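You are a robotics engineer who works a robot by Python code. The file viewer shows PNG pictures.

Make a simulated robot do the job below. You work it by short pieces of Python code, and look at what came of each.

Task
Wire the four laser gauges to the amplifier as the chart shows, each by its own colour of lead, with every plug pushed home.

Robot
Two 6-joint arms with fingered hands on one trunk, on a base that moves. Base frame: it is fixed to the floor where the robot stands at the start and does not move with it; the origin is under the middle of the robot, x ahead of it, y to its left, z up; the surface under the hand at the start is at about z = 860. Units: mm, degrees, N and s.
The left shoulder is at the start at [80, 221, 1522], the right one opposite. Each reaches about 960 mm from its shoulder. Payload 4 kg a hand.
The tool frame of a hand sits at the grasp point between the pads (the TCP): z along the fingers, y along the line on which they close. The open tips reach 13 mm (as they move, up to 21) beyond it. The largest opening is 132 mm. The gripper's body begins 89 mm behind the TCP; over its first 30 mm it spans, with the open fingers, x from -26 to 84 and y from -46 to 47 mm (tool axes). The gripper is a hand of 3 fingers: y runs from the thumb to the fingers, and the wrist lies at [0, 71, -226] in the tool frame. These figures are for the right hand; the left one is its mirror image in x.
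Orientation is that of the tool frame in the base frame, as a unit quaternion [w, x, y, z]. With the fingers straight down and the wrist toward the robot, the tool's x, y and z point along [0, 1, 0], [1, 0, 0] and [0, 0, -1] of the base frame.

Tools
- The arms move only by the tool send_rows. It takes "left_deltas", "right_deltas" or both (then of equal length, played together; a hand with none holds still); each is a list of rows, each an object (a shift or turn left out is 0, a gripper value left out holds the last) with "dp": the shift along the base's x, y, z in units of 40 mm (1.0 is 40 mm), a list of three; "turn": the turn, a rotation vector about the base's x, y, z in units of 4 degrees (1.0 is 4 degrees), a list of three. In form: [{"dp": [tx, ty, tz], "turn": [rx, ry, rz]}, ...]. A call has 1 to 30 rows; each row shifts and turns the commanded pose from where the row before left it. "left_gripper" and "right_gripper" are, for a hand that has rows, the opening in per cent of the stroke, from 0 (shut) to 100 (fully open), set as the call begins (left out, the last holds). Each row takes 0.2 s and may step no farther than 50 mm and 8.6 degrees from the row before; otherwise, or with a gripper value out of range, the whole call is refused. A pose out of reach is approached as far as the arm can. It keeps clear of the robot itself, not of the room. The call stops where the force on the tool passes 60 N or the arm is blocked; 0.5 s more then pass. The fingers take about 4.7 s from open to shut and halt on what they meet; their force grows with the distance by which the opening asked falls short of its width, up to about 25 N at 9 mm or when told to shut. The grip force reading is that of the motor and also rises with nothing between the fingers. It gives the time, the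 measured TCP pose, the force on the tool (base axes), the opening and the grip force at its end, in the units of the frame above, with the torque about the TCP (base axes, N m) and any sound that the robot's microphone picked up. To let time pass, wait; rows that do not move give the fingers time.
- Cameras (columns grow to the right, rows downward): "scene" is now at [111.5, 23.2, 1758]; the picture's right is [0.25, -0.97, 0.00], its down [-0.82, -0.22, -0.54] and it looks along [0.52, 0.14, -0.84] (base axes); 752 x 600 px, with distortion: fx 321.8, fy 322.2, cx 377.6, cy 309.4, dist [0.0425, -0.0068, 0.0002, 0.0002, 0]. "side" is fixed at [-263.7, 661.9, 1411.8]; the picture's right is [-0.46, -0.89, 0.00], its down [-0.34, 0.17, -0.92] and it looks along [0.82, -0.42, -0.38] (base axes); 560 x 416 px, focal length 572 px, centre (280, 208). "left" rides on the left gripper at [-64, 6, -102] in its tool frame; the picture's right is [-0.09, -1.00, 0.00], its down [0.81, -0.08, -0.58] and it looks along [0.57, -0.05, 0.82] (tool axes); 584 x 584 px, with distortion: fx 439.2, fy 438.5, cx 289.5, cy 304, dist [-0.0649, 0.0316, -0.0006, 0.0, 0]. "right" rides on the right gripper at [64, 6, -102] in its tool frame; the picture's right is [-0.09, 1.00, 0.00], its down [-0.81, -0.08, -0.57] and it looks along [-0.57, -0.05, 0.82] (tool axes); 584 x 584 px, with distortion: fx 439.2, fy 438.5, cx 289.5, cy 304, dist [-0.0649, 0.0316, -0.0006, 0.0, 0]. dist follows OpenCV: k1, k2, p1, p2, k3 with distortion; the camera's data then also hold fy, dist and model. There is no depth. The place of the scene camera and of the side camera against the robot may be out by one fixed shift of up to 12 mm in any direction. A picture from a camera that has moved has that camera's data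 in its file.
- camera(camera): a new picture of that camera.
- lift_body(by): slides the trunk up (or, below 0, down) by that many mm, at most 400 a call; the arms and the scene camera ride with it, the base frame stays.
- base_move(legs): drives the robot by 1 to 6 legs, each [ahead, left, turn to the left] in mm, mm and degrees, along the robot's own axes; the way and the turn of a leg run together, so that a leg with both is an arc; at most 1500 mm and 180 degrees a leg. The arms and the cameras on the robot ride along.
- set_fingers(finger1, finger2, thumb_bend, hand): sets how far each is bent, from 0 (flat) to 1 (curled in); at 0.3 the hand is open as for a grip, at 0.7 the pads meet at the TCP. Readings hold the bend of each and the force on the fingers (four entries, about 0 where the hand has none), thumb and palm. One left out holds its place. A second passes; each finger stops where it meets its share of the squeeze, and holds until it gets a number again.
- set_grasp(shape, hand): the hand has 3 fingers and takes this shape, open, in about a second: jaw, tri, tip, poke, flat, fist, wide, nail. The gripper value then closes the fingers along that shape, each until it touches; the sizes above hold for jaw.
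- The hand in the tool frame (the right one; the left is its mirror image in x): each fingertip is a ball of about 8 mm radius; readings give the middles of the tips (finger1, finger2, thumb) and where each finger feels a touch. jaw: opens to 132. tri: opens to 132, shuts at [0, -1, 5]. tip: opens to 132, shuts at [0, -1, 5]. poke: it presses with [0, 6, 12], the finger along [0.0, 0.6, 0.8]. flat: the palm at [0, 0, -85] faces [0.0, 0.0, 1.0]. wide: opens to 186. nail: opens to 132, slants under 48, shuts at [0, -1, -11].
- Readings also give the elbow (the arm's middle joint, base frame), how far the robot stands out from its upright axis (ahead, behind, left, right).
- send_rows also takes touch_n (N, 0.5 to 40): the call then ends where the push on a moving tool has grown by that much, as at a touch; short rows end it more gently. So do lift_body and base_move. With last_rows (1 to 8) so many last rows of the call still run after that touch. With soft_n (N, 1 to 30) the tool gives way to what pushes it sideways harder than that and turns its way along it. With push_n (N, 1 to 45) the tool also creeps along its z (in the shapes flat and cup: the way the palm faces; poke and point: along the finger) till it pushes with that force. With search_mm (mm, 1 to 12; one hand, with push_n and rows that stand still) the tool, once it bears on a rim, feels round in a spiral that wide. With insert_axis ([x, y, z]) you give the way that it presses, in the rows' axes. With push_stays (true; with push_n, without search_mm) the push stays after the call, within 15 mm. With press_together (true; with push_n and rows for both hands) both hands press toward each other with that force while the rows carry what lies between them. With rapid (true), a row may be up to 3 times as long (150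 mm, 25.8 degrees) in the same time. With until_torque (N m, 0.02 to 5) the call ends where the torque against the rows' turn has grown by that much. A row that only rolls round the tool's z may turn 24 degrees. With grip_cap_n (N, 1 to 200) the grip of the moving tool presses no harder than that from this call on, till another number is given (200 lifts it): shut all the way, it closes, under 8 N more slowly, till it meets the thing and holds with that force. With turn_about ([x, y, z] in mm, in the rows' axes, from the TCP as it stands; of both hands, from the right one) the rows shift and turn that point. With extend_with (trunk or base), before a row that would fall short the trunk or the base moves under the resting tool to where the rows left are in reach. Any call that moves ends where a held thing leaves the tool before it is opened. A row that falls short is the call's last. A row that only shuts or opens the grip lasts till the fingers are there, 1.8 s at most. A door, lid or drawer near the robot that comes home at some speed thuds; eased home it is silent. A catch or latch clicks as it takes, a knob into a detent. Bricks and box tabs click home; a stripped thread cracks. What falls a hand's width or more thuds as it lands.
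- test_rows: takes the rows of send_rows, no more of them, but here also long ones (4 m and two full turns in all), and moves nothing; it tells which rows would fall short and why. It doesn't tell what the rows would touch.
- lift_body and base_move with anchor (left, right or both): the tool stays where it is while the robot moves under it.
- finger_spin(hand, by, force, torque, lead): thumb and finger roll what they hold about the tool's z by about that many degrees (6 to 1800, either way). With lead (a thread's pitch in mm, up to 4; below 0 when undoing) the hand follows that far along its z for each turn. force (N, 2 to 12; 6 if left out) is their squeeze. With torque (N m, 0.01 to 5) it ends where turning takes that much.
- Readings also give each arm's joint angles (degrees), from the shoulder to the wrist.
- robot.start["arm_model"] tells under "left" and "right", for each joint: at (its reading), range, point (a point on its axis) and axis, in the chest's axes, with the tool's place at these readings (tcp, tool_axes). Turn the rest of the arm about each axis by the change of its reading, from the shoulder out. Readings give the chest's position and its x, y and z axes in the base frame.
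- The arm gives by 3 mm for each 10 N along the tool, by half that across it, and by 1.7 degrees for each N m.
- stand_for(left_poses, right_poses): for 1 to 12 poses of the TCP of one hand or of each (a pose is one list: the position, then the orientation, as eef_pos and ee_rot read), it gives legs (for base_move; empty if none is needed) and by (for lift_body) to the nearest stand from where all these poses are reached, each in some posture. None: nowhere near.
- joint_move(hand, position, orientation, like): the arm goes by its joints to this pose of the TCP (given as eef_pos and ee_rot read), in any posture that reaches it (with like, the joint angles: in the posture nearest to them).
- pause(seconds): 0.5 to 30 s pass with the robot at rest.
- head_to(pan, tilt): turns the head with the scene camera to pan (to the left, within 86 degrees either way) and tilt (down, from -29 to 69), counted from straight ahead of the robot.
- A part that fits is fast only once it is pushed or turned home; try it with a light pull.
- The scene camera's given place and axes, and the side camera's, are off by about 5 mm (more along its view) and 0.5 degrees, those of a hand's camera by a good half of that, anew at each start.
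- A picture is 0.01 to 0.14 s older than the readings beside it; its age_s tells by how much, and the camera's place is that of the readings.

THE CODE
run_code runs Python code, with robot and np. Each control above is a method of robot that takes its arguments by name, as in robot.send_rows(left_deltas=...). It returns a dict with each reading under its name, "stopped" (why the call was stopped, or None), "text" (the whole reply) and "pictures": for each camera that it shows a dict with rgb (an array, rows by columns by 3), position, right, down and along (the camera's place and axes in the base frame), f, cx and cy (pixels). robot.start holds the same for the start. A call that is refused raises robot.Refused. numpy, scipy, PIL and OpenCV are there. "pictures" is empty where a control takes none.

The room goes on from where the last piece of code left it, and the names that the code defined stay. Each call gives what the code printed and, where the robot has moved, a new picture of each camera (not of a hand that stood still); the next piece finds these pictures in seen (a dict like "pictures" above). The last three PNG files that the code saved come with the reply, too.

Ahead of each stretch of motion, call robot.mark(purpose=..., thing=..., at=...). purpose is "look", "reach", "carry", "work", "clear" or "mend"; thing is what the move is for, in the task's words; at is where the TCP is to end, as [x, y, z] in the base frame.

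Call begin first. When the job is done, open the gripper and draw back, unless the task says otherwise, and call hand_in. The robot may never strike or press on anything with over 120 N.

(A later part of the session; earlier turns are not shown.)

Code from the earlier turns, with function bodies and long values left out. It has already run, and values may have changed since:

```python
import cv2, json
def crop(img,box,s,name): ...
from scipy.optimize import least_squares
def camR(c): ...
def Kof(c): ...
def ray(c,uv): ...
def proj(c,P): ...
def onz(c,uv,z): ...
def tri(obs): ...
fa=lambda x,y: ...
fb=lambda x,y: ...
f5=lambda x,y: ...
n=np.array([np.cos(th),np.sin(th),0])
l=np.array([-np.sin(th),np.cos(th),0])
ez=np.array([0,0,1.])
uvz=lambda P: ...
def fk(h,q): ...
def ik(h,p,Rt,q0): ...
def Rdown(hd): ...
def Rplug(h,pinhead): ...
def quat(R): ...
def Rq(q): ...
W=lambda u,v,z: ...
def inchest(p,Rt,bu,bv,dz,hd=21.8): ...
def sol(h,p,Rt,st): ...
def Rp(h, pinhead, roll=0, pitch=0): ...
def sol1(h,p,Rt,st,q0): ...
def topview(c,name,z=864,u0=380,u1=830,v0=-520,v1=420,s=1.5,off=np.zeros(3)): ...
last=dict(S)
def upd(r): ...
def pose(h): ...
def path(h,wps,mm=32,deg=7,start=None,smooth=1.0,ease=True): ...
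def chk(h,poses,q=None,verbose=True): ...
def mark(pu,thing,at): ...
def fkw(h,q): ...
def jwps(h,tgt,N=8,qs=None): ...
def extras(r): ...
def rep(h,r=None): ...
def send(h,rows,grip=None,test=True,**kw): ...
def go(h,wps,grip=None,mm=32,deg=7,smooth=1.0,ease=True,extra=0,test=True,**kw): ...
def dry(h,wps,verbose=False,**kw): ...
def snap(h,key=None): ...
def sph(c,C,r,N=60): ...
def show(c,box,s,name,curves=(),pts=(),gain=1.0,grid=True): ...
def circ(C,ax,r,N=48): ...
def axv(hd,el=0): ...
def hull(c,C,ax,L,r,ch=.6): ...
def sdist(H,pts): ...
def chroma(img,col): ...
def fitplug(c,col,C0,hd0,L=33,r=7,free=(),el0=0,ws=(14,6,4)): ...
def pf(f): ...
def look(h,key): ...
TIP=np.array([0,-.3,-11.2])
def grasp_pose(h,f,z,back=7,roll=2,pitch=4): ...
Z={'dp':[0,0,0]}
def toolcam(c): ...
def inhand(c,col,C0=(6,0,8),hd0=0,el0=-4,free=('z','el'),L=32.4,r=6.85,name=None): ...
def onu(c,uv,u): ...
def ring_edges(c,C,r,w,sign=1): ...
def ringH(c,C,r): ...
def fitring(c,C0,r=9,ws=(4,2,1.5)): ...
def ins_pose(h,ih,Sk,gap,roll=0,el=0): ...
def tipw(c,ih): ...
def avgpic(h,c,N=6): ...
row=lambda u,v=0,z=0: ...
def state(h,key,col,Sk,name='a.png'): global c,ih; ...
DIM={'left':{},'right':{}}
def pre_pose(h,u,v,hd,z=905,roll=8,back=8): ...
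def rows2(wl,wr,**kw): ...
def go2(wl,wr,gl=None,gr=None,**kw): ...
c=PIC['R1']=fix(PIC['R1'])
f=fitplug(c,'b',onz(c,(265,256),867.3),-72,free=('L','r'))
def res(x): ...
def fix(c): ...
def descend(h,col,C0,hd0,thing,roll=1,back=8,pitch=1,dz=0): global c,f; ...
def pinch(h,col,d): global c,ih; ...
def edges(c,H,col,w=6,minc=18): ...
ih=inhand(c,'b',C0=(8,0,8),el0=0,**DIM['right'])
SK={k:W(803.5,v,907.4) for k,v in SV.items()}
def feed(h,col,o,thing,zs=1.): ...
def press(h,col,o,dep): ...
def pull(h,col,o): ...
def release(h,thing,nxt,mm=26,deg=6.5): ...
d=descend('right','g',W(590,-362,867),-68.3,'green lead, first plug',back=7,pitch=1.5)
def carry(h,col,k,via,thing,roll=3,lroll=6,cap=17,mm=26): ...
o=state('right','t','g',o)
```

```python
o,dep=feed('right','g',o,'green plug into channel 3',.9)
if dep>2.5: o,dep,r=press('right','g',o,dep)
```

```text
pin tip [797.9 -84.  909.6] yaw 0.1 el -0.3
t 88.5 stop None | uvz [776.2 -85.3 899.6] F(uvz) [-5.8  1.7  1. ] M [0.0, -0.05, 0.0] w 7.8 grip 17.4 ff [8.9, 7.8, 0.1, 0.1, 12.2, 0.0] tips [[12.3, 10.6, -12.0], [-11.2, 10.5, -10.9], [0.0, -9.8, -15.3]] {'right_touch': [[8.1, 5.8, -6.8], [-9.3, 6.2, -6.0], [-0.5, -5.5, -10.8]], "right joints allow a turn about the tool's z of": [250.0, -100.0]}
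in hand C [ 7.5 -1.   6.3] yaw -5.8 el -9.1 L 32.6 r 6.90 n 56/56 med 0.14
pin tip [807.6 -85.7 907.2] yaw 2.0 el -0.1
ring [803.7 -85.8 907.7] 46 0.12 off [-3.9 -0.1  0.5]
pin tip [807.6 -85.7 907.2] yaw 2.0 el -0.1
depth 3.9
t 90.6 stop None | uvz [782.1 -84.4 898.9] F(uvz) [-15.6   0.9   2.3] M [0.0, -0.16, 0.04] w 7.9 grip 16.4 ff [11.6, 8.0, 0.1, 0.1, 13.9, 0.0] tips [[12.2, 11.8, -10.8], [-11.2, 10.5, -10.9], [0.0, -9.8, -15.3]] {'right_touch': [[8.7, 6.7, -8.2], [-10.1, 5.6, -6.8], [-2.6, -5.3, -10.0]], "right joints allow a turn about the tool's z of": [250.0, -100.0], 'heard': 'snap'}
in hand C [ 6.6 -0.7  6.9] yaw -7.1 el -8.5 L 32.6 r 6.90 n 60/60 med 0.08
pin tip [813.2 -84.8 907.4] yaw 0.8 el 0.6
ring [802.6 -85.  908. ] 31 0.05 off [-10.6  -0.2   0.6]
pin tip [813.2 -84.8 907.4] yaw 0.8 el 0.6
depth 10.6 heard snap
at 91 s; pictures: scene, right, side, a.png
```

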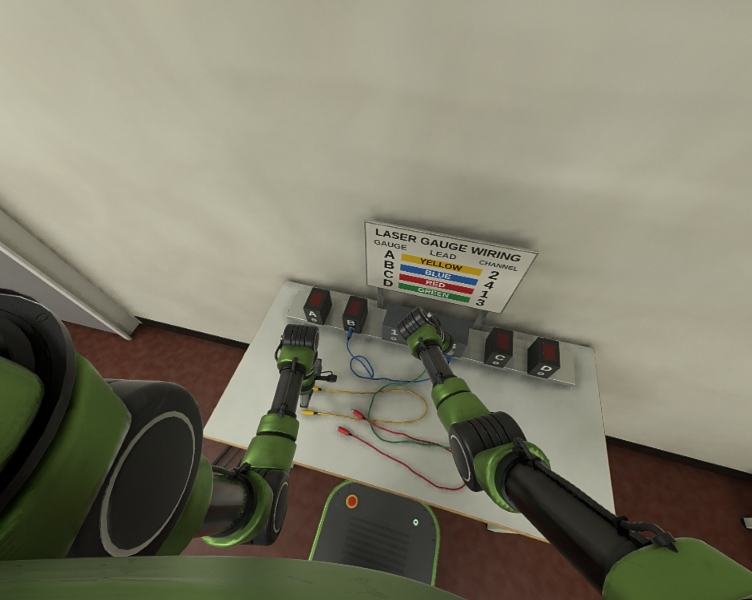

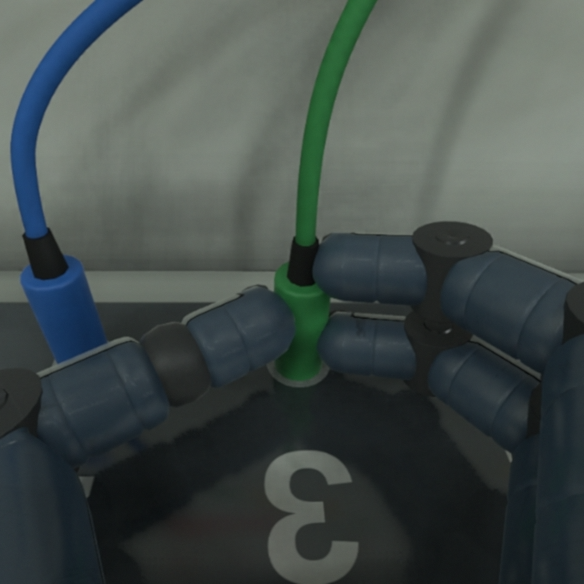

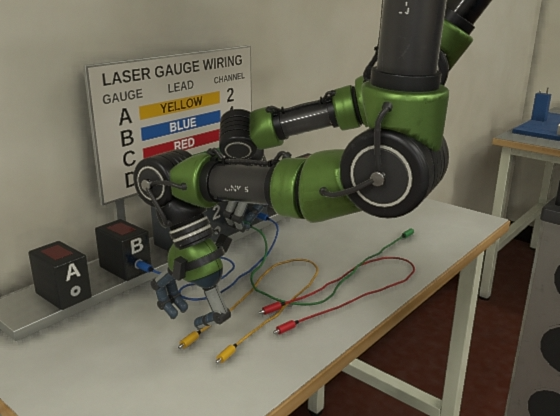

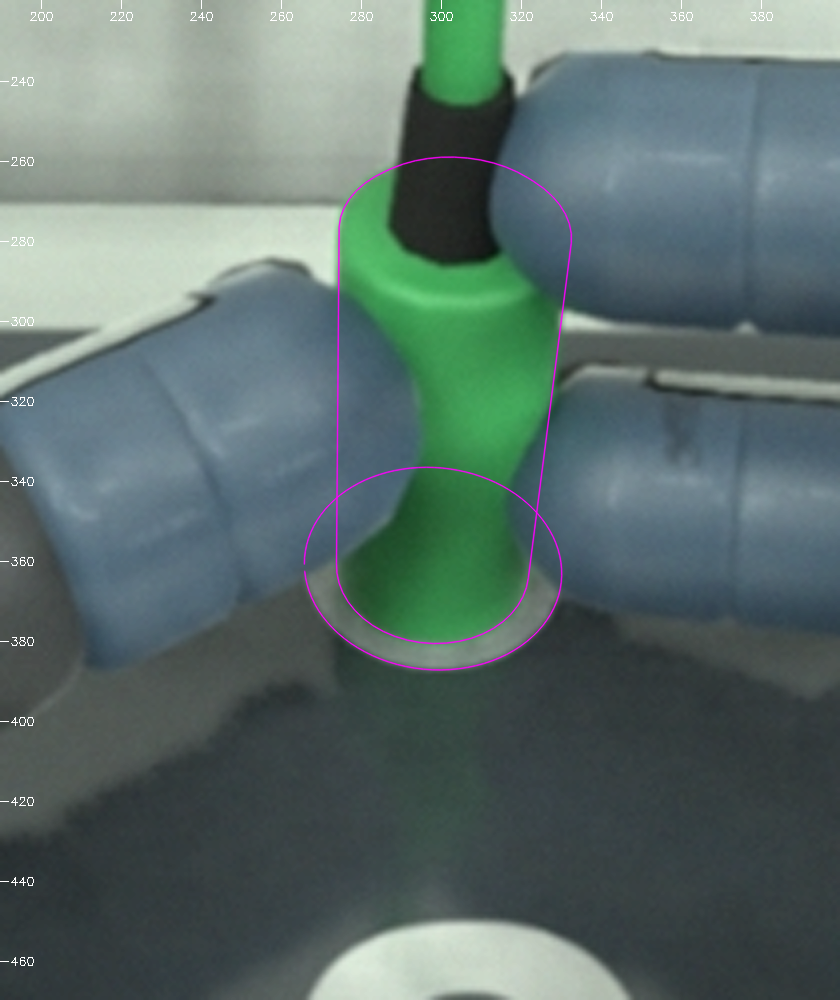

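```python
def pull(h,col,o):
    F=-np.array(last[h+'_force'])@n;D=(F+4.2)/1.8
    r=send(h,[row(-(D-2.4)/3)]*3+[row(-.8)]*3,touch_n=float(F+5))
    o=state(h,'t',col,o);dep=(tipw(c,ih)-o)@n;Fp=np.array(r[h+'_force'])@n
    print('PULL',round(Fp,1),'depth',round(dep,1),r.get('heard'));return dep>8.2 and (Fp>1.8 or bool(r['stopped']))
def release(h,thing,nxt,mm=26,deg=6.5,grip=21):
    p,R=pose(h);w=[(p+W(-7,0,26),R)]+nxt
    rows,_=path(h,w,mm=mm,deg=deg);t=robot.test_rows(**{h+'_deltas':rows[:30]})['text']
    if 'short' in t: raise RuntimeError(t)
    mark('clear',thing,w[0][0])
    send(h,[Z],grip=grip,test=False)
    return w
ok=pull('right','g',o)
if ok:
    nx=[(W(725,-120,950),Rp('right',10,10,4)),(W(610,-265,935),Rp('right',-35,18)),pre_pose('right',535,-355,-62,908,12,7)]
    w=release('right','green plug in channel 3',nx,grip=18)
    mark('reach','green lead, second plug',nx[-1][0]);go('right',w,mm=28,deg=6.5)
    topview(snap('scene'),'b.png',off=W(9,0,0))
```

```text
t 92.1 stop None | uvz [781.2 -85.4 900.8] F(uvz) [ 3.7  1.  -1.8] M [-0.03, 0.04, 0.03] w 7.8 grip 17.1 ff [8.1, 6.2, 0.0, 0.0, 11.7, 0.0] tips [[12.2, 11.8, -10.8], [-11.2, 10.5, -10.9], [0.0, -9.8, -15.3]] {'right_touch': [[7.2, 6.2, -7.2], [-8.8, 6.1, -6.2], [-1.4, -5.0, -10.3]], "right joints allow a turn about the tool's z of": [250.0, -100.0]}
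in hand C [ 7.2 -0.8  6.1] yaw -6.3 el -11.1 L 32.6 r 6.90 n 57/57 med 0.14
pin tip [812.8 -85.2 907.4] yaw 1.7 el -1.6
ring [802.6 -85.5 908. ] 30 0.06 off [-10.2  -0.3   0.7]
pin tip [812.8 -85.2 907.4] yaw 1.7 el -1.6
PULL 3.7 depth 10.2 None
t 93.8 stop None | uvz [780.7 -86.1 901.7] F(uvz) [ 1.1 -0.2  1.3] M [0.02, -0.02, -0.01] w 23.2 grip 0.1 ff [0.0, 0.0, 0.1, 0.0, 0.0, 0.0] tips [[11.3, 19.1, -10.0], [-11.9, 20.0, -10.8], [0.4, -20.4, -12.6]] {'left_mean force': [-0.17, 0.08, -0.01], 'right_mean force': [0.57, 0.55, -0.34], "right joints allow a turn about the tool's z of": [250.0, -100.0]}
t 98.0 stop None | uvz [ 533.3 -347.1  897.3] F(uvz) [ 0.  -0.8 -0.7] M [-0.02, 0.0, -0.01] w 23.1 grip 0.1 ff [0.1, 0.0, 0.0, 0.1, 0.0, 0.0] tips [[11.3, 19.1, -10.0], [-11.9, 20.0, -10.8], [-0.4, -21.0, -11.9]] {"right joints allow a turn about the tool's z of": [130.0, -140.0]}
at 98 s; pictures: scene, right, side, a.png, b.png
```

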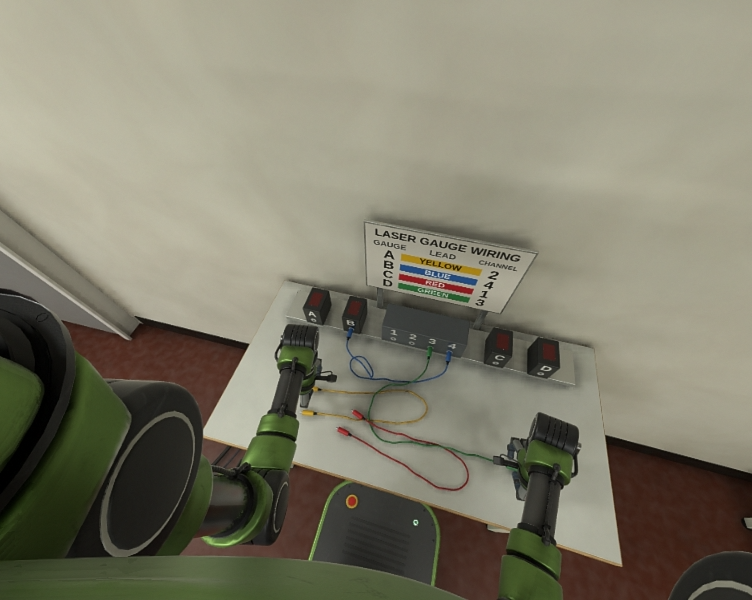

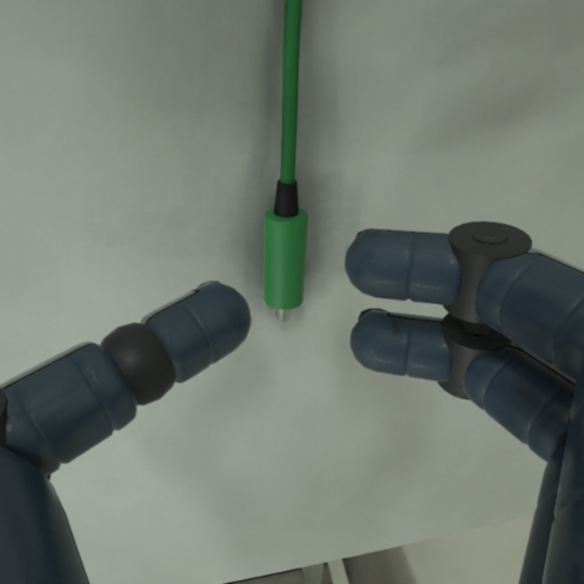

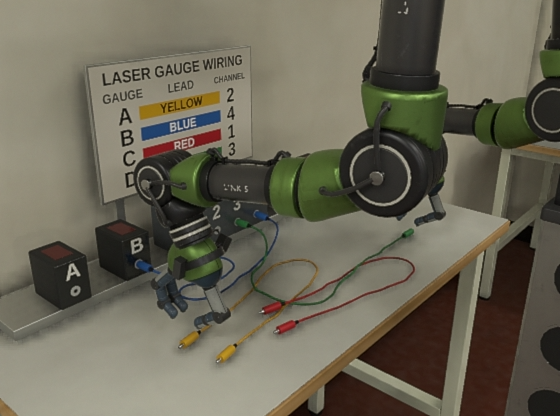

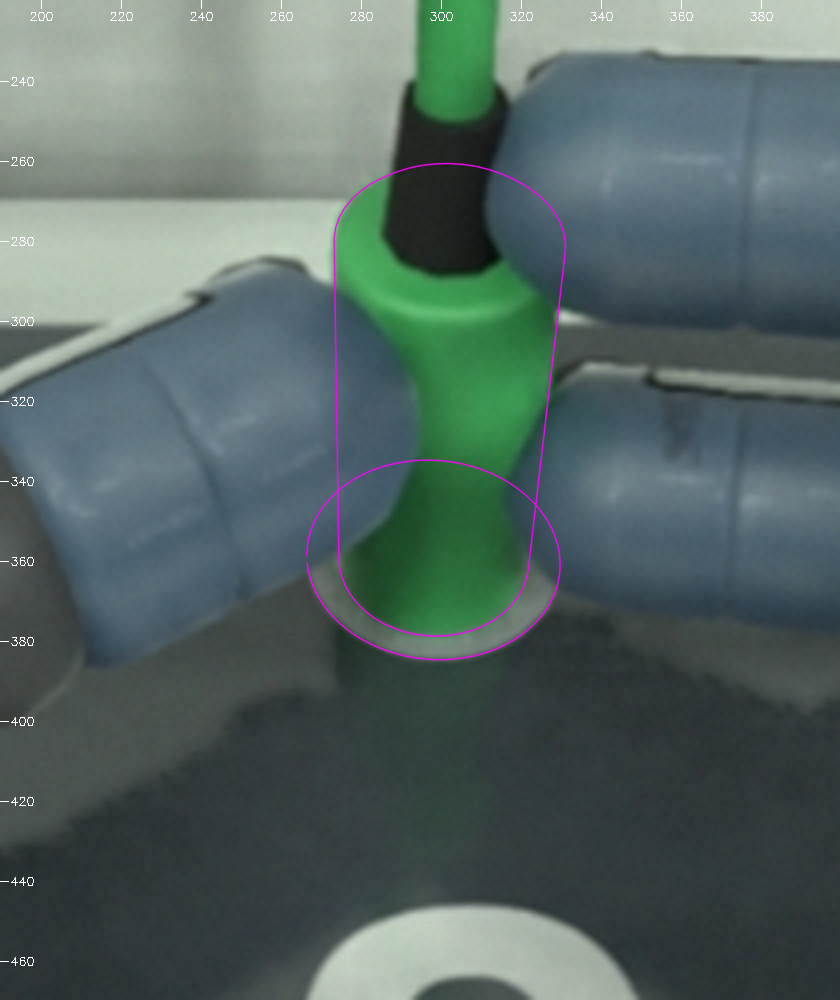

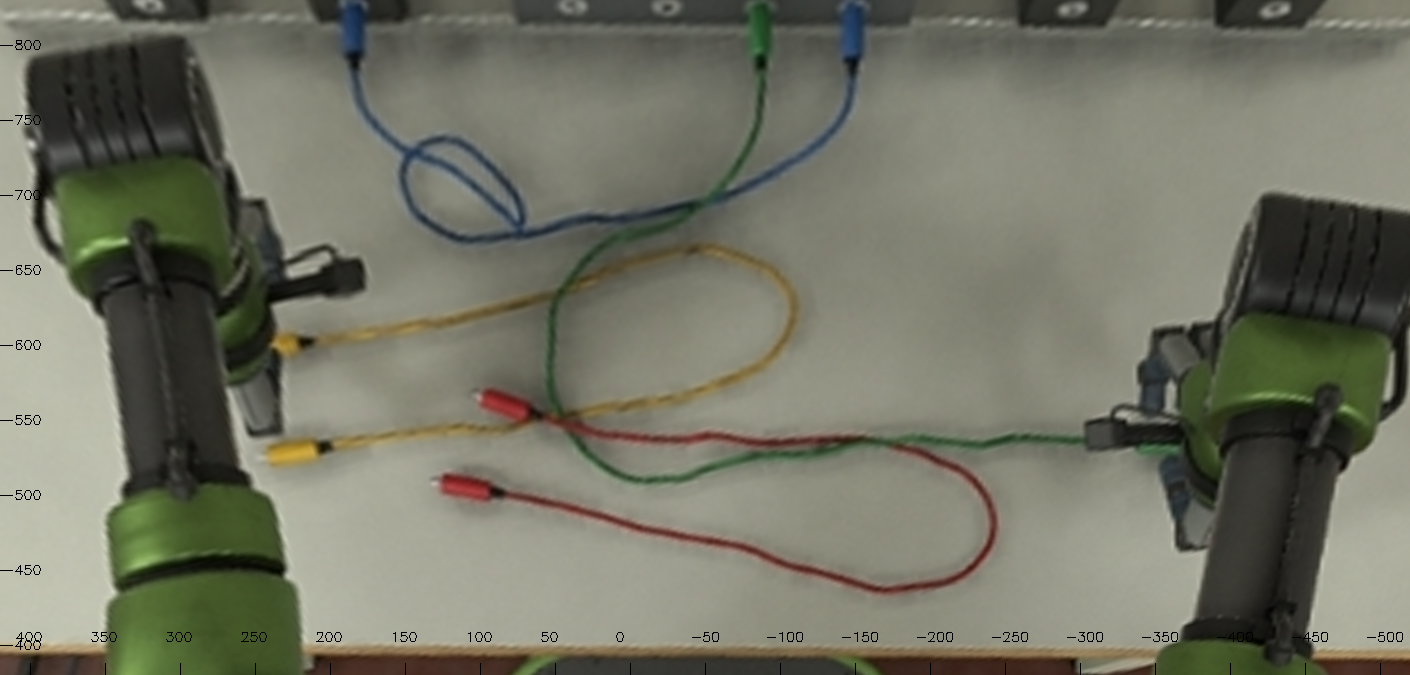

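```python
def findplug(c,col,uv=None,z=867.3):
    m=(chroma(c['rgb'],col)>{'b':35,'g':30,'r':45,'y':70}[col])
    f_=c['rgb'].astype(float)
    if col=='y': m&=f_[...,1]>.55*f_[...,0]
    if col=='r': m&=f_[...,1]<.5*f_[...,0]
    if col=='g': m&=f_[...,1]>f_[...,0]
    m=cv2.morphologyEx(m.astype(np.uint8),cv2.MORPH_OPEN,cv2.getStructuringElement(cv2.MORPH_ELLIPSE,(27,27)))
    k,lab,st,ce=cv2.connectedComponentsWithStats(m);i=1+np.argmin(np.linalg.norm(ce[1:]-(uv or (290,260)),axis=1))
    ys,xs=np.nonzero(lab==i);P=np.array([onz(c,(x,y),z) for x,y in zip(xs[::15],ys[::15])]);C=P.mean(0)
    a=np.linalg.svd(P-C)[2][0];fw=c['R'][:,0]*(1 if c['hand']=='left' else -1)
    if a@fw<0:a=-a
    return C,np.degrees(np.arctan2(a[1],a[0]))
def descend(h,col,thing,roll=1,back=7,pitch=1.5,dz=0):
    global c,f
    c=look(h,'t');C0,hd0=findplug(c,col,z=867.3+dz);f=fitplug(c,col,C0,hd0,free=('L','r'));pf(f)
    assert f['n']>50 and f['med']<.4 and abs(f['L']-32)<2
    g=grasp_pose(h,f,873+dz,back,roll,pitch);mark('reach',thing,g[0]-3*ez)
    go(h,[g],mm=12,deg=4,grip=21)
    c=look(h,'t');f=fitplug(c,col,f['C'],f['hd'],free=('L','r'));pf(f)
    g=grasp_pose(h,f,873+dz,back,roll,pitch);d=(g[0]+g[1]@TIP)-(c['tcp']+c['R']@TIP);print('rest',uvz(d));d[2]=0
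    DIM[h]=dict(L=f['L'],r=f['r'])
    return d
def pinch(h,col,d):
    global c,ih
    assert np.linalg.norm(d)<4
    send(h,[{'dp':[float(x) for x in .8*d/40]},Z,Z,Z],test=False,push_n=3)
    r=send(h,[Z]*3,grip=0,test=False,push_n=3,grip_cap_n=5)
    c=look(h,'t');ih=inhand(c,col,C0=(7.5,0,7.5),el0=0,name='a.png',**DIM[h])
    return all(t is not None for t in r.get(h+'_touch',[None])) and 5<ih['C'][0]<9.5 and abs(ih['hd'])<7
d=descend('right','g','green lead, second plug',back=6.7)
print(pinch('right','g',d))
```

```text
C [ 534.6 -355.   867.3] hd -69.4 el 0.0 L 32.49 r 6.83 n 159/159 med 0.07
t 99.6 stop None | uvz [ 535.7 -350.4  861.1] F(uvz) [-0.4  0.1 -0.7] M [0.0, -0.01, 0.02] w 26.9 grip 0.0 ff [0.0, 0.0, 0.0, 0.1, 0.1, 0.0] tips [[11.8, 21.4, -10.2], [-12.6, 22.4, -10.4], [-0.5, -23.4, -11.6]] {"right joints allow a turn about the tool's z of": [160.0, -150.0]}
C [ 535.  -356.1  867.3] hd -69.3 el 0.0 L 32.71 r 6.93 n 164/164 med 0.11
rest [-0.8  0.7  0. ]
t 100.6 stop None | uvz [ 535.3 -349.1  859.4] F(uvz) [-0.5 -0.2  2.1] M [0.0, 0.02, 0.0] w 26.9 grip 0.0 ff [0.0, 0.1, 0.0, 0.0, 1.6, 0.1] tips [[11.8, 21.4, -10.2], [-12.6, 22.4, -10.4], [-0.5, -23.4, -11.6]] {'left_mean force': [0.03, 0.53, 0.04], 'right_mean force': [0.14, -0.04, 0.32], 'right_touch': [None, None, [4.8, -22.0, -1.0]], "right joints allow a turn about the tool's z of": [160.0, -150.0]}
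t 102.2 stop None | uvz [ 536.6 -350.   858.6] F(uvz) [-0.1  0.   2. ] M [0.0, 0.02, 0.03] w 10.0 grip 5.6 ff [2.5, 1.4, 0.0, 0.0, 4.9, 0.1] tips [[12.2, 11.2, -11.4], [-12.0, 13.2, -10.7], [-0.1, -14.2, -12.5]] {'left_mean force': [-0.08, 0.02, 0.31], 'right_mean force': [-0.07, 0.12, 1.93], 'right_touch': [[8.1, 6.0, -9.2], [-10.1, 5.9, -10.2], [0.4, -7.8, -10.0]], "right joints allow a turn about the tool's z of": [160.0, -150.0]}
in hand C [ 6.5 -1.4  9.4] yaw -0.2 el -1.7 L 32.7 r 6.93 n 92/92 med 0.13
True
at 102 s; pictures: scene, right, side, a.png
```

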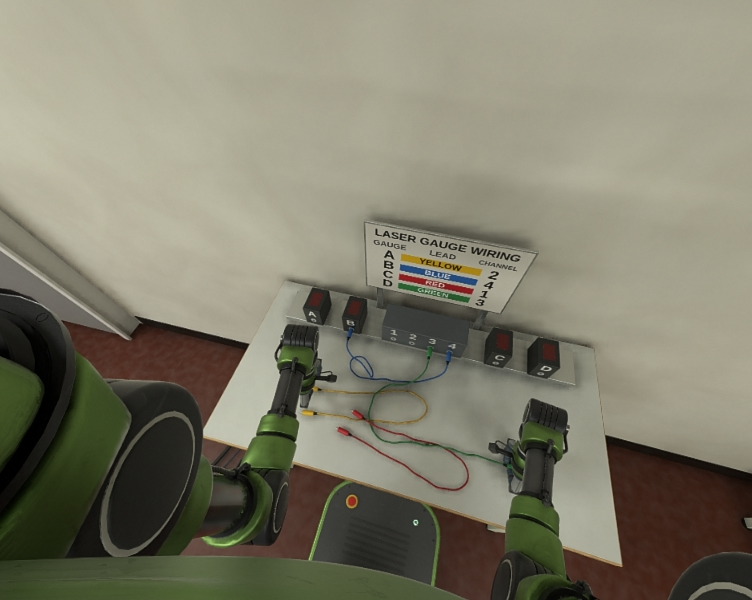

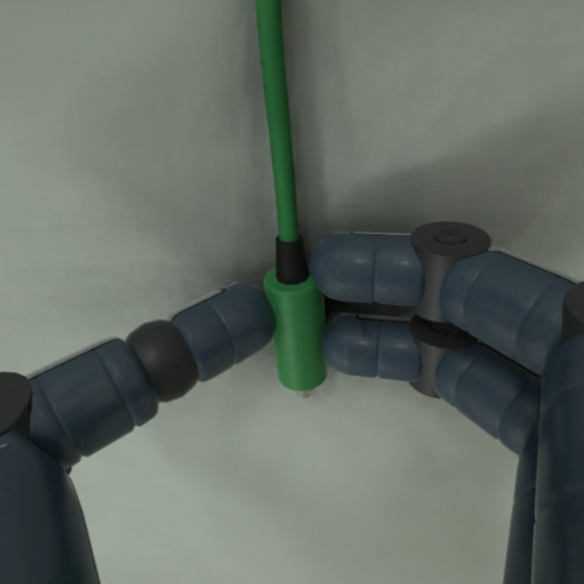

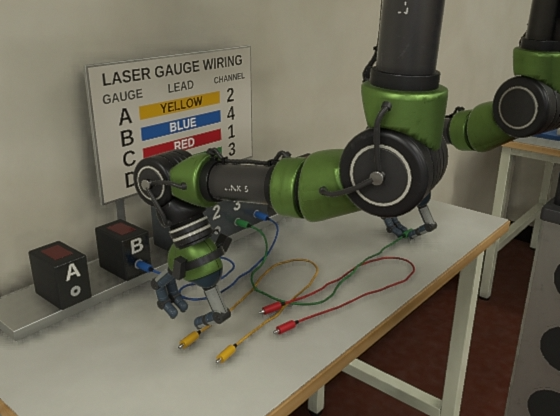

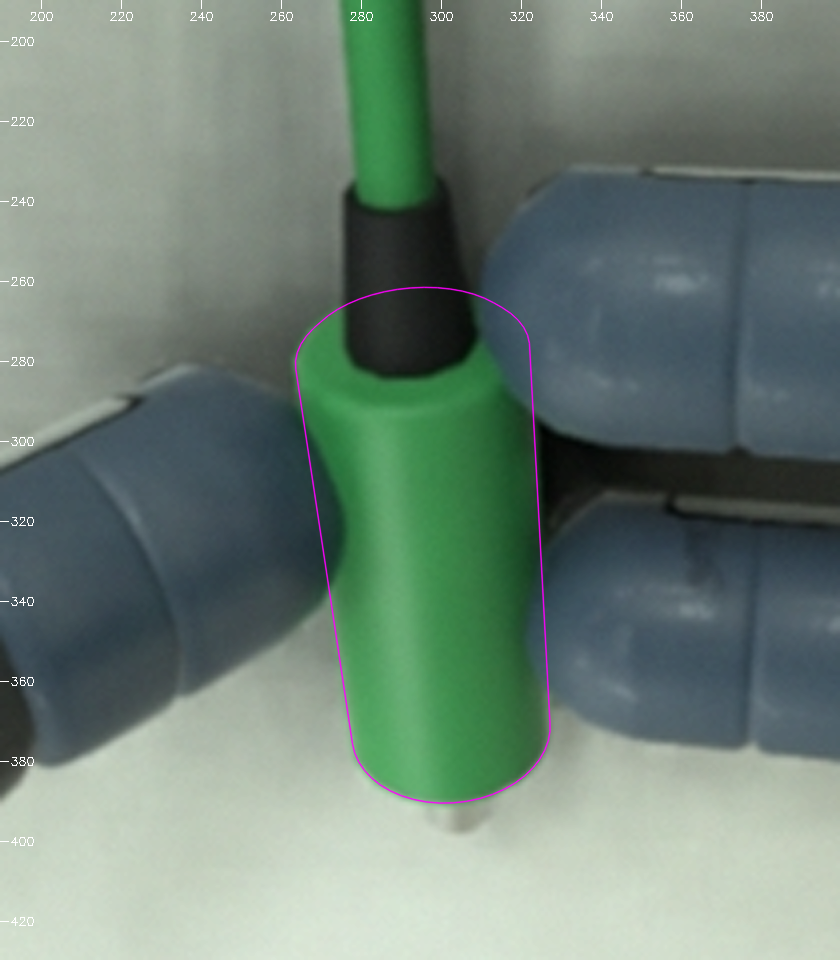

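```python
DIM['right']=dict(L=32.5,r=6.9)
SK['D']=W(804,-414,907.4);SK['C']=W(804,-285,907.4);SK['2']=W(803.5,-25,907.4);SK['1']=W(803.5,35.5,907.4)
o=carry('right','g','D',[(W(625,-380,912),Rp('right',-25,11))],'green plug to gauge D',roll=0,cap=11)
def near(h,col,o,roll=0,el=.5):
    assert np.linalg.norm(o-tipw(c,ih))<45 and ih['med']<.4
    go(h,[ins_pose(h,ih,o,15,roll=roll,el=el),ins_pose(h,ih,o,6,roll=roll,el=el)],mm=9,deg=4)
    return state(h,'t',col,o)
if np.linalg.norm(o-SK['D'])<8 and abs(ih['el'])<10: o=near('right','g',o)
```

```text
20 [  7.   21.1   0.   54.1 -41.8 -72.8 -84.8]
t 106.9 stop None | uvz [ 742.9 -414.7  900.9] F(uvz) [ 0.9 -0.1  0.1] M [0.01, 0.0, 0.0] w 8.7 grip 7.7 ff [4.1, 2.5, 0.0, 0.1, 6.8, 0.0] tips [[12.2, 11.2, -11.4], [-11.3, 11.4, -11.1], [-0.1, -14.2, -12.5]] {'right_touch': [[8.3, 6.4, -10.5], [-10.7, 6.9, -10.5], [0.2, -7.3, -10.0]], "right joints allow a turn about the tool's z of": [280.0, -60.0]}
in hand C [ 8.3 -1.6  7.1] yaw -0.9 el 2.9 L 32.5 r 6.90 n 75/75 med 0.21
pin tip [ 776.4 -416.3  910.6] yaw -0.6 el 4.7
ring [ 803.9 -415.   907.6] 72 0.06 off [27.5  1.3 -3. ]
pin tip [ 776.4 -416.3  910.6] yaw -0.6 el 4.7
t 109.1 stop None | uvz [ 764.7 -412.2  900.1] F(uvz) [-0.1  0.  -0.5] M [-0.03, 0.02, -0.04] w 8.7 grip 7.8 ff [4.2, 2.5, 0.0, 0.1, 6.7, 0.0] tips [[12.2, 11.2, -11.4], [-11.3, 11.4, -11.1], [-0.1, -14.2, -12.5]] {'right_touch': [[8.6, 5.9, -9.8], [-11.1, 6.3, -10.6], [0.3, -6.7, -10.2]], "right joints allow a turn about the tool's z of": [70.0, -60.0]}
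in hand C [ 7.2 -1.5  8.5] yaw -1.4 el 0.9 L 32.5 r 6.90 n 60/60 med 0.12
pin tip [ 797.  -413.9  908. ] yaw -0.6 el -1.6
ring [ 804.1 -414.7  907.7] 66 0.08 off [ 7.1 -0.8 -0.3]
at 109 s; pictures: scene, right, side, a.png
```

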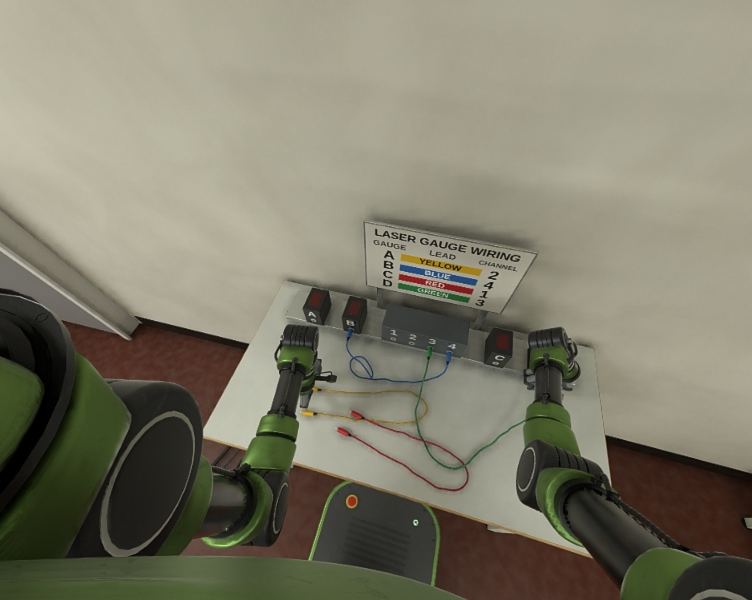

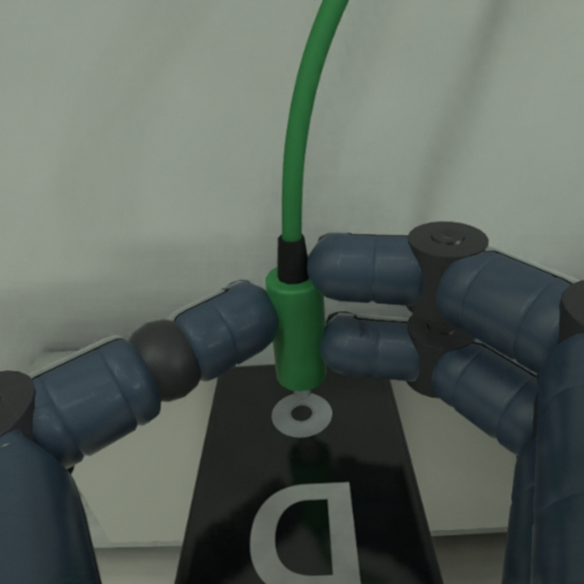

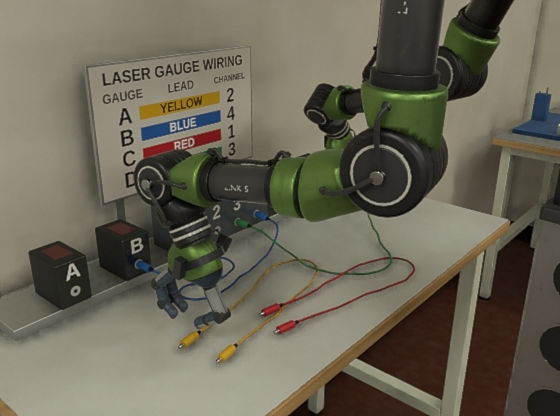

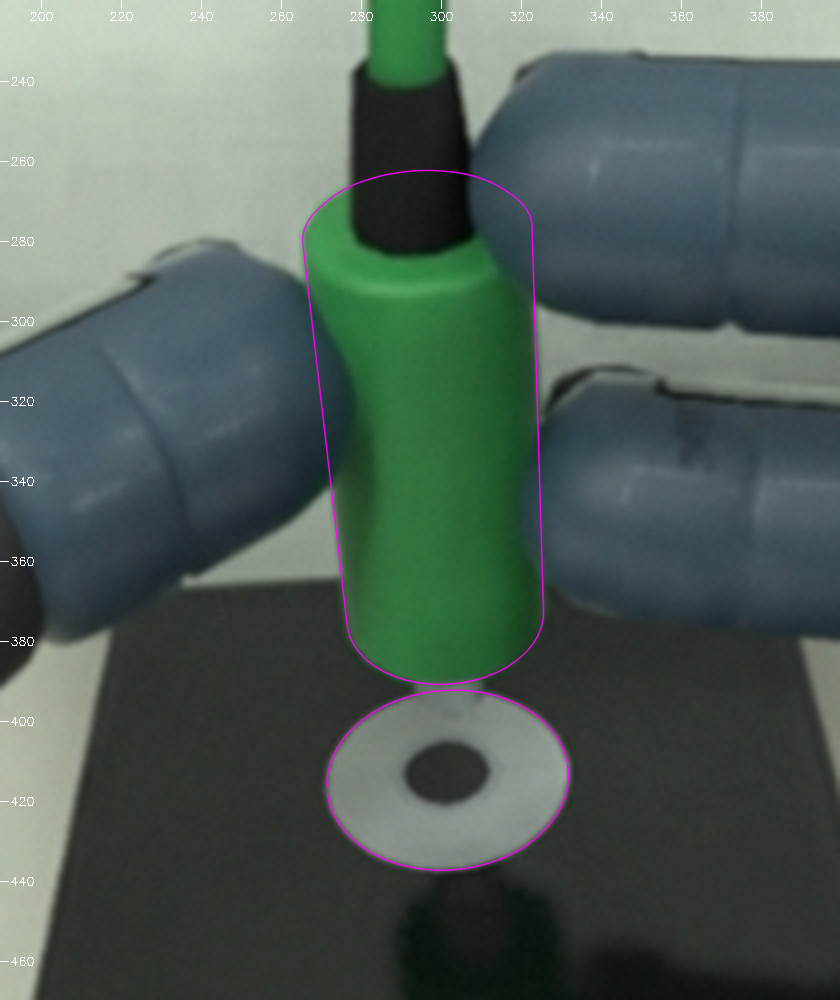

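```python
def feed(h,col,o,thing,roll=0,el=.5):
    d=uvz(o-tipw(c,ih));mark('work',thing,c['tcp']+n*(d[0]+9))
    assert abs(d[1])<4 and abs(d[2])<4
    rows,_=path(h,[ins_pose(h,ih,o,1,roll=roll,el=el)],mm=3.2,deg=2,ease=False)
    r=send(h,rows+[row(2)]*4,touch_n=5)
    o=state(h,'t',col,o);dep=(tipw(c,ih)-o)@n;print('depth',round(dep,1));return o,dep
def press(h,col,o,dep):
    a=c['R']@ih['at'];F=max(0,-np.array(last[h+'_force'])@n);N=int(np.ceil((9-dep+5.5-F/1.9)/1.5))
    cv=np.clip(18*(a@l),-1,1)
    r=send(h,[row(1.5,cv/N)]*N,touch_n=22,grip=0,grip_cap_n=18)
    o=state(h,'t',col,o);dep=(tipw(c,ih)-o)@n;print('depth',round(dep,1),'heard',r.get('heard'));return o,dep,r
o,dep=feed('right','g',o,'green plug into gauge D')
if dep>2.5: o,dep,r=press('right','g',o,dep)
topview(snap('scene'),'b.png',off=W(7,0,0));
```

```text
pin tip [ 797.  -413.9  908. ] yaw -0.6 el -1.6
t 111.7 stop stopped in row 7 (right hand): the force on the tool changed by as much as was asked; the commanded pose now lies on the row's line, as far along as the tool got | uvz [ 775.5 -412.7  899.5] F(uvz) [-1.7  1.  -0.2] M [0.03, -0.04, 0.0] w 8.2 grip 11.7 ff [6.2, 3.9, 0.0, 0.0, 8.2, 0.1] tips [[12.2, 11.2, -11.4], [-11.4, 11.5, -11.2], [0.2, -12.9, -13.1]] {'right_touch': [[7.9, 6.0, -7.1], [-11.5, 4.2, -11.2], [-0.5, -7.4, -10.0]], "right joints allow a turn about the tool's z of": [70.0, -60.0], 'stopped in row 7 (right hand)': "the force on the tool changed by as much as was asked; the commanded pose now lies on the row's line, as far along as the tool got"}
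in hand C [ 5.  -1.3 11.4] yaw -4.9 el -3.9 L 32.5 r 6.90 n 49/49 med 0.08
pin tip [ 805.9 -415.1  909.1] yaw -3.2 el -4.3
ring [ 804.2 -415.   908.5] 50 0.08 off [-1.7  0.1 -0.7]
pin tip [ 805.9 -415.1  909.1] yaw -3.2 el -4.3
depth 1.7
at 112 s; pictures: scene, right, side, a.png, b.png
```

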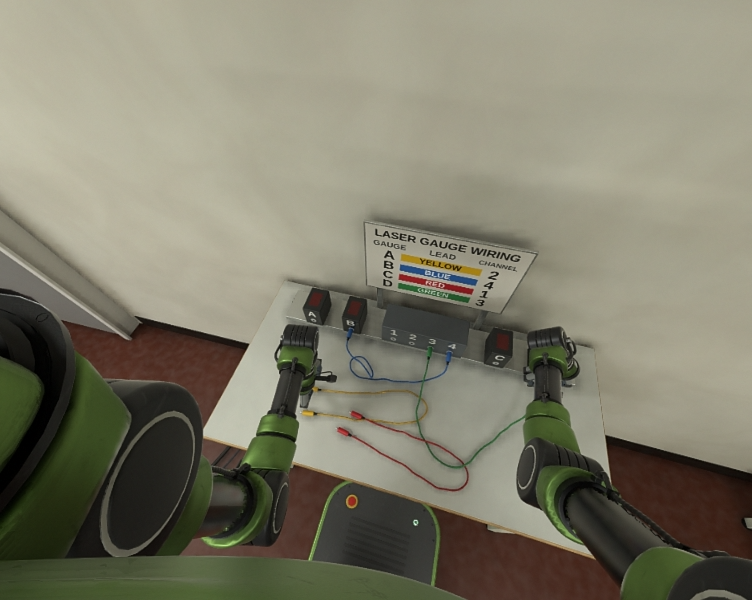

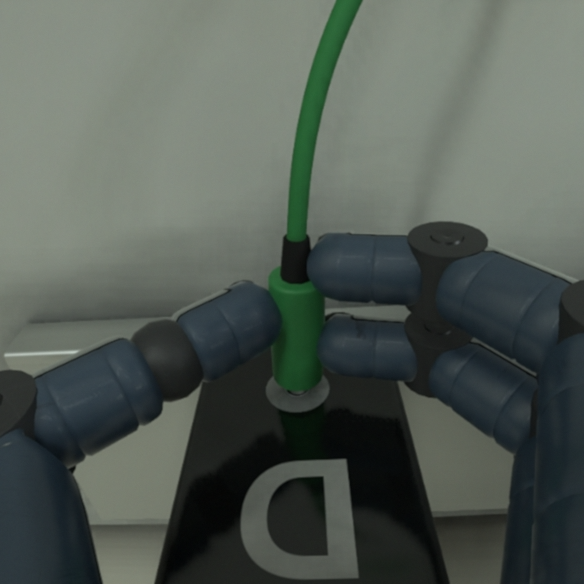

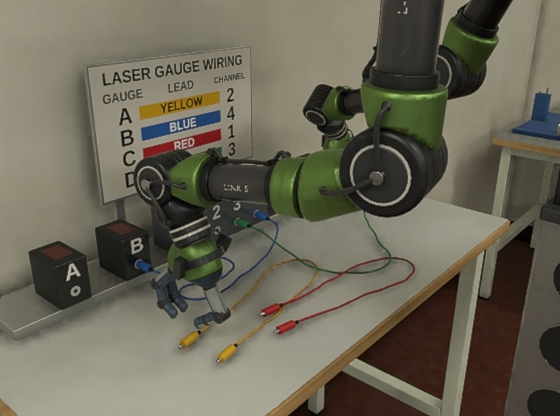

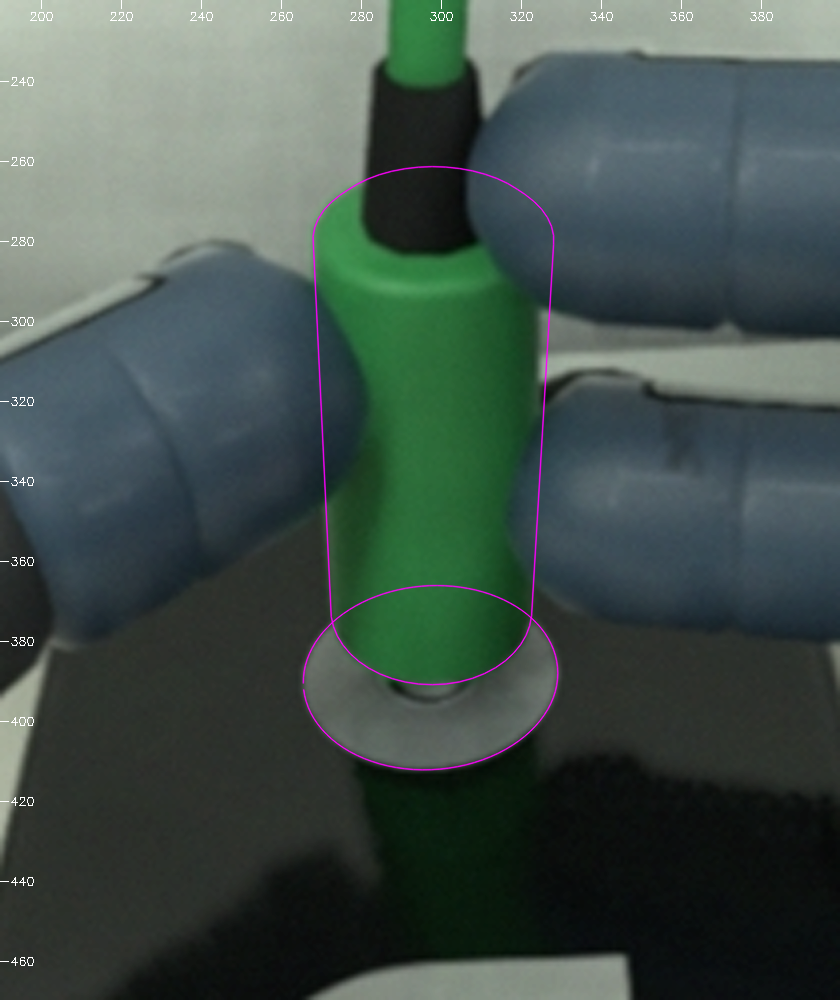

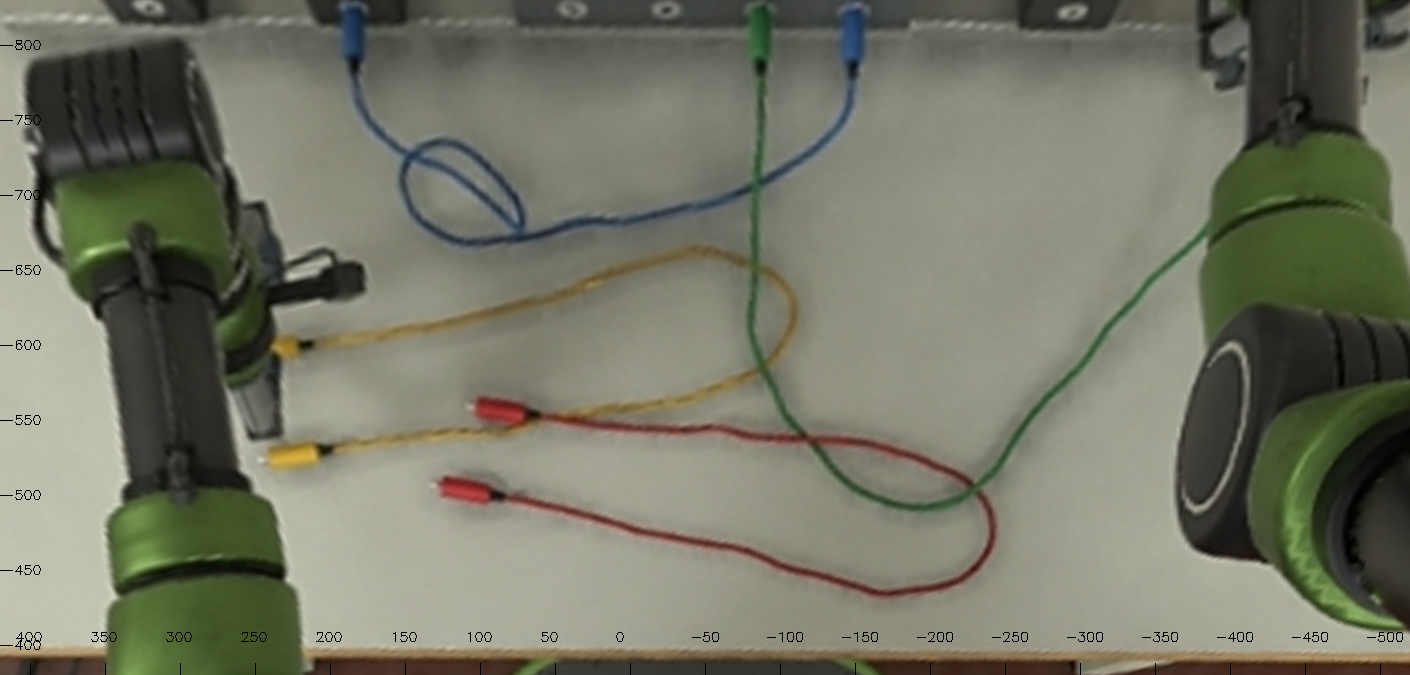

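```python
def fitplug(c,col,C0,hd0,L=33,r=7,free=(),el0=0,ws=(14,6,4),prior=None):
    names=['x','y','hd']+list(free);val=dict(x=C0[0],y=C0[1],z=C0[2],hd=hd0,el=el0,L=L,r=r)
    def Hf(x):
        v=dict(val);v.update(zip(names,x));return hull(c,np.array([v['x'],v['y'],v['z']]),axv(v['hd'],v['el']),v['L'],v['r'])
    x=np.array([val[k] for k in names],float)
    pr=lambda x:np.array([(x[names.index(k)]-m)/s for k,(m,s) in (prior or {}).items() for _ in range(16)])
    for w in ws:
        E=edges(c,Hf(x),col,w,minc=12 if col=='g' else 18)
        s=least_squares(lambda x:np.r_[sdist(Hf(x),E),pr(x)*w/4],x,loss='cauchy',f_scale=w/7);x=s.x
    val.update(zip(names,x));res=s.fun[:len(E)]
    return dict(C=np.array([val['x'],val['y'],val['z']]),hd=val['hd'],el=val['el'],L=val['L'],r=val['r'],H=Hf(x),E=E,n=int((abs(res)<1).sum()),med=float(np.median(abs(res))))
def inhand(c,col,C0=(6,0,8),hd0=0,el0=-4,free=('z','el'),L=32.4,r=6.85,name=None):
    d,F=toolcam(c);f=fitplug(d,col,np.array(C0,float),hd0,L=L,r=r,free=free,el0=el0,ws=(10,5,3),prior={'z':(8,8.)})
    f['Ct']=F@f['C'];f['at']=F@axv(f['hd'],f['el'])
    print('in hand C',f['C'],'yaw %.1f el %.1f n %d/%d med %.2f'%(f['hd'],f['el'],f['n'],len(f['E']),f['med']))
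    if name: show(c,(190,190,400,430),4,name,[np.r_[f['H'],f['H'][:1]]],gain=1.5)
    return f
ih=inhand(c,'g',C0=(7.2,-1.5,8.5),hd0=-3,el0=1,**DIM['right']);dep=(tipw(c,ih)-o)@n;print(dep)
o,dep,r=press('right','g',o,3.6)
```

```text
in hand C [ 7.9 -1.8  7.6] yaw -4.4 el 1.9 n 95/95 med 0.24
pin tip [ 808.9 -415.2  907.9] yaw -2.6 el 1.5
4.684180057730029
t 113.7 stop None | uvz [ 780.7 -413.1  899.9] F(uvz) [-10.4   0.9   1.3] M [0.01, -0.1, 0.01] w 7.5 grip 18.1 ff [12.2, 6.7, 0.0, 0.0, 14.9, 0.0] tips [[11.7, 10.8, -9.5], [-11.4, 11.5, -11.2], [0.0, -11.8, -12.6]] {'right_touch': [[8.6, 6.7, -8.9], [-10.8, 5.7, -10.2], [-1.1, -7.1, -11.1]], "right joints allow a turn about the tool's z of": [50.0, -60.0], 'heard': 'snap'}
in hand C [ 7.3 -1.5  8.2] yaw -4.7 el 2.6 n 83/85 med 0.20
pin tip [ 813.5 -415.1  908.6] yaw -3.1 el 2.0
ring [ 803.3 -414.7  909. ] 42 0.07 off [-10.2   0.3   0.4]
pin tip [ 813.5 -415.1  908.6] yaw -3.1 el 2.0
depth 10.2 heard snap
at 114 s; pictures: scene, right, side, a.png
```

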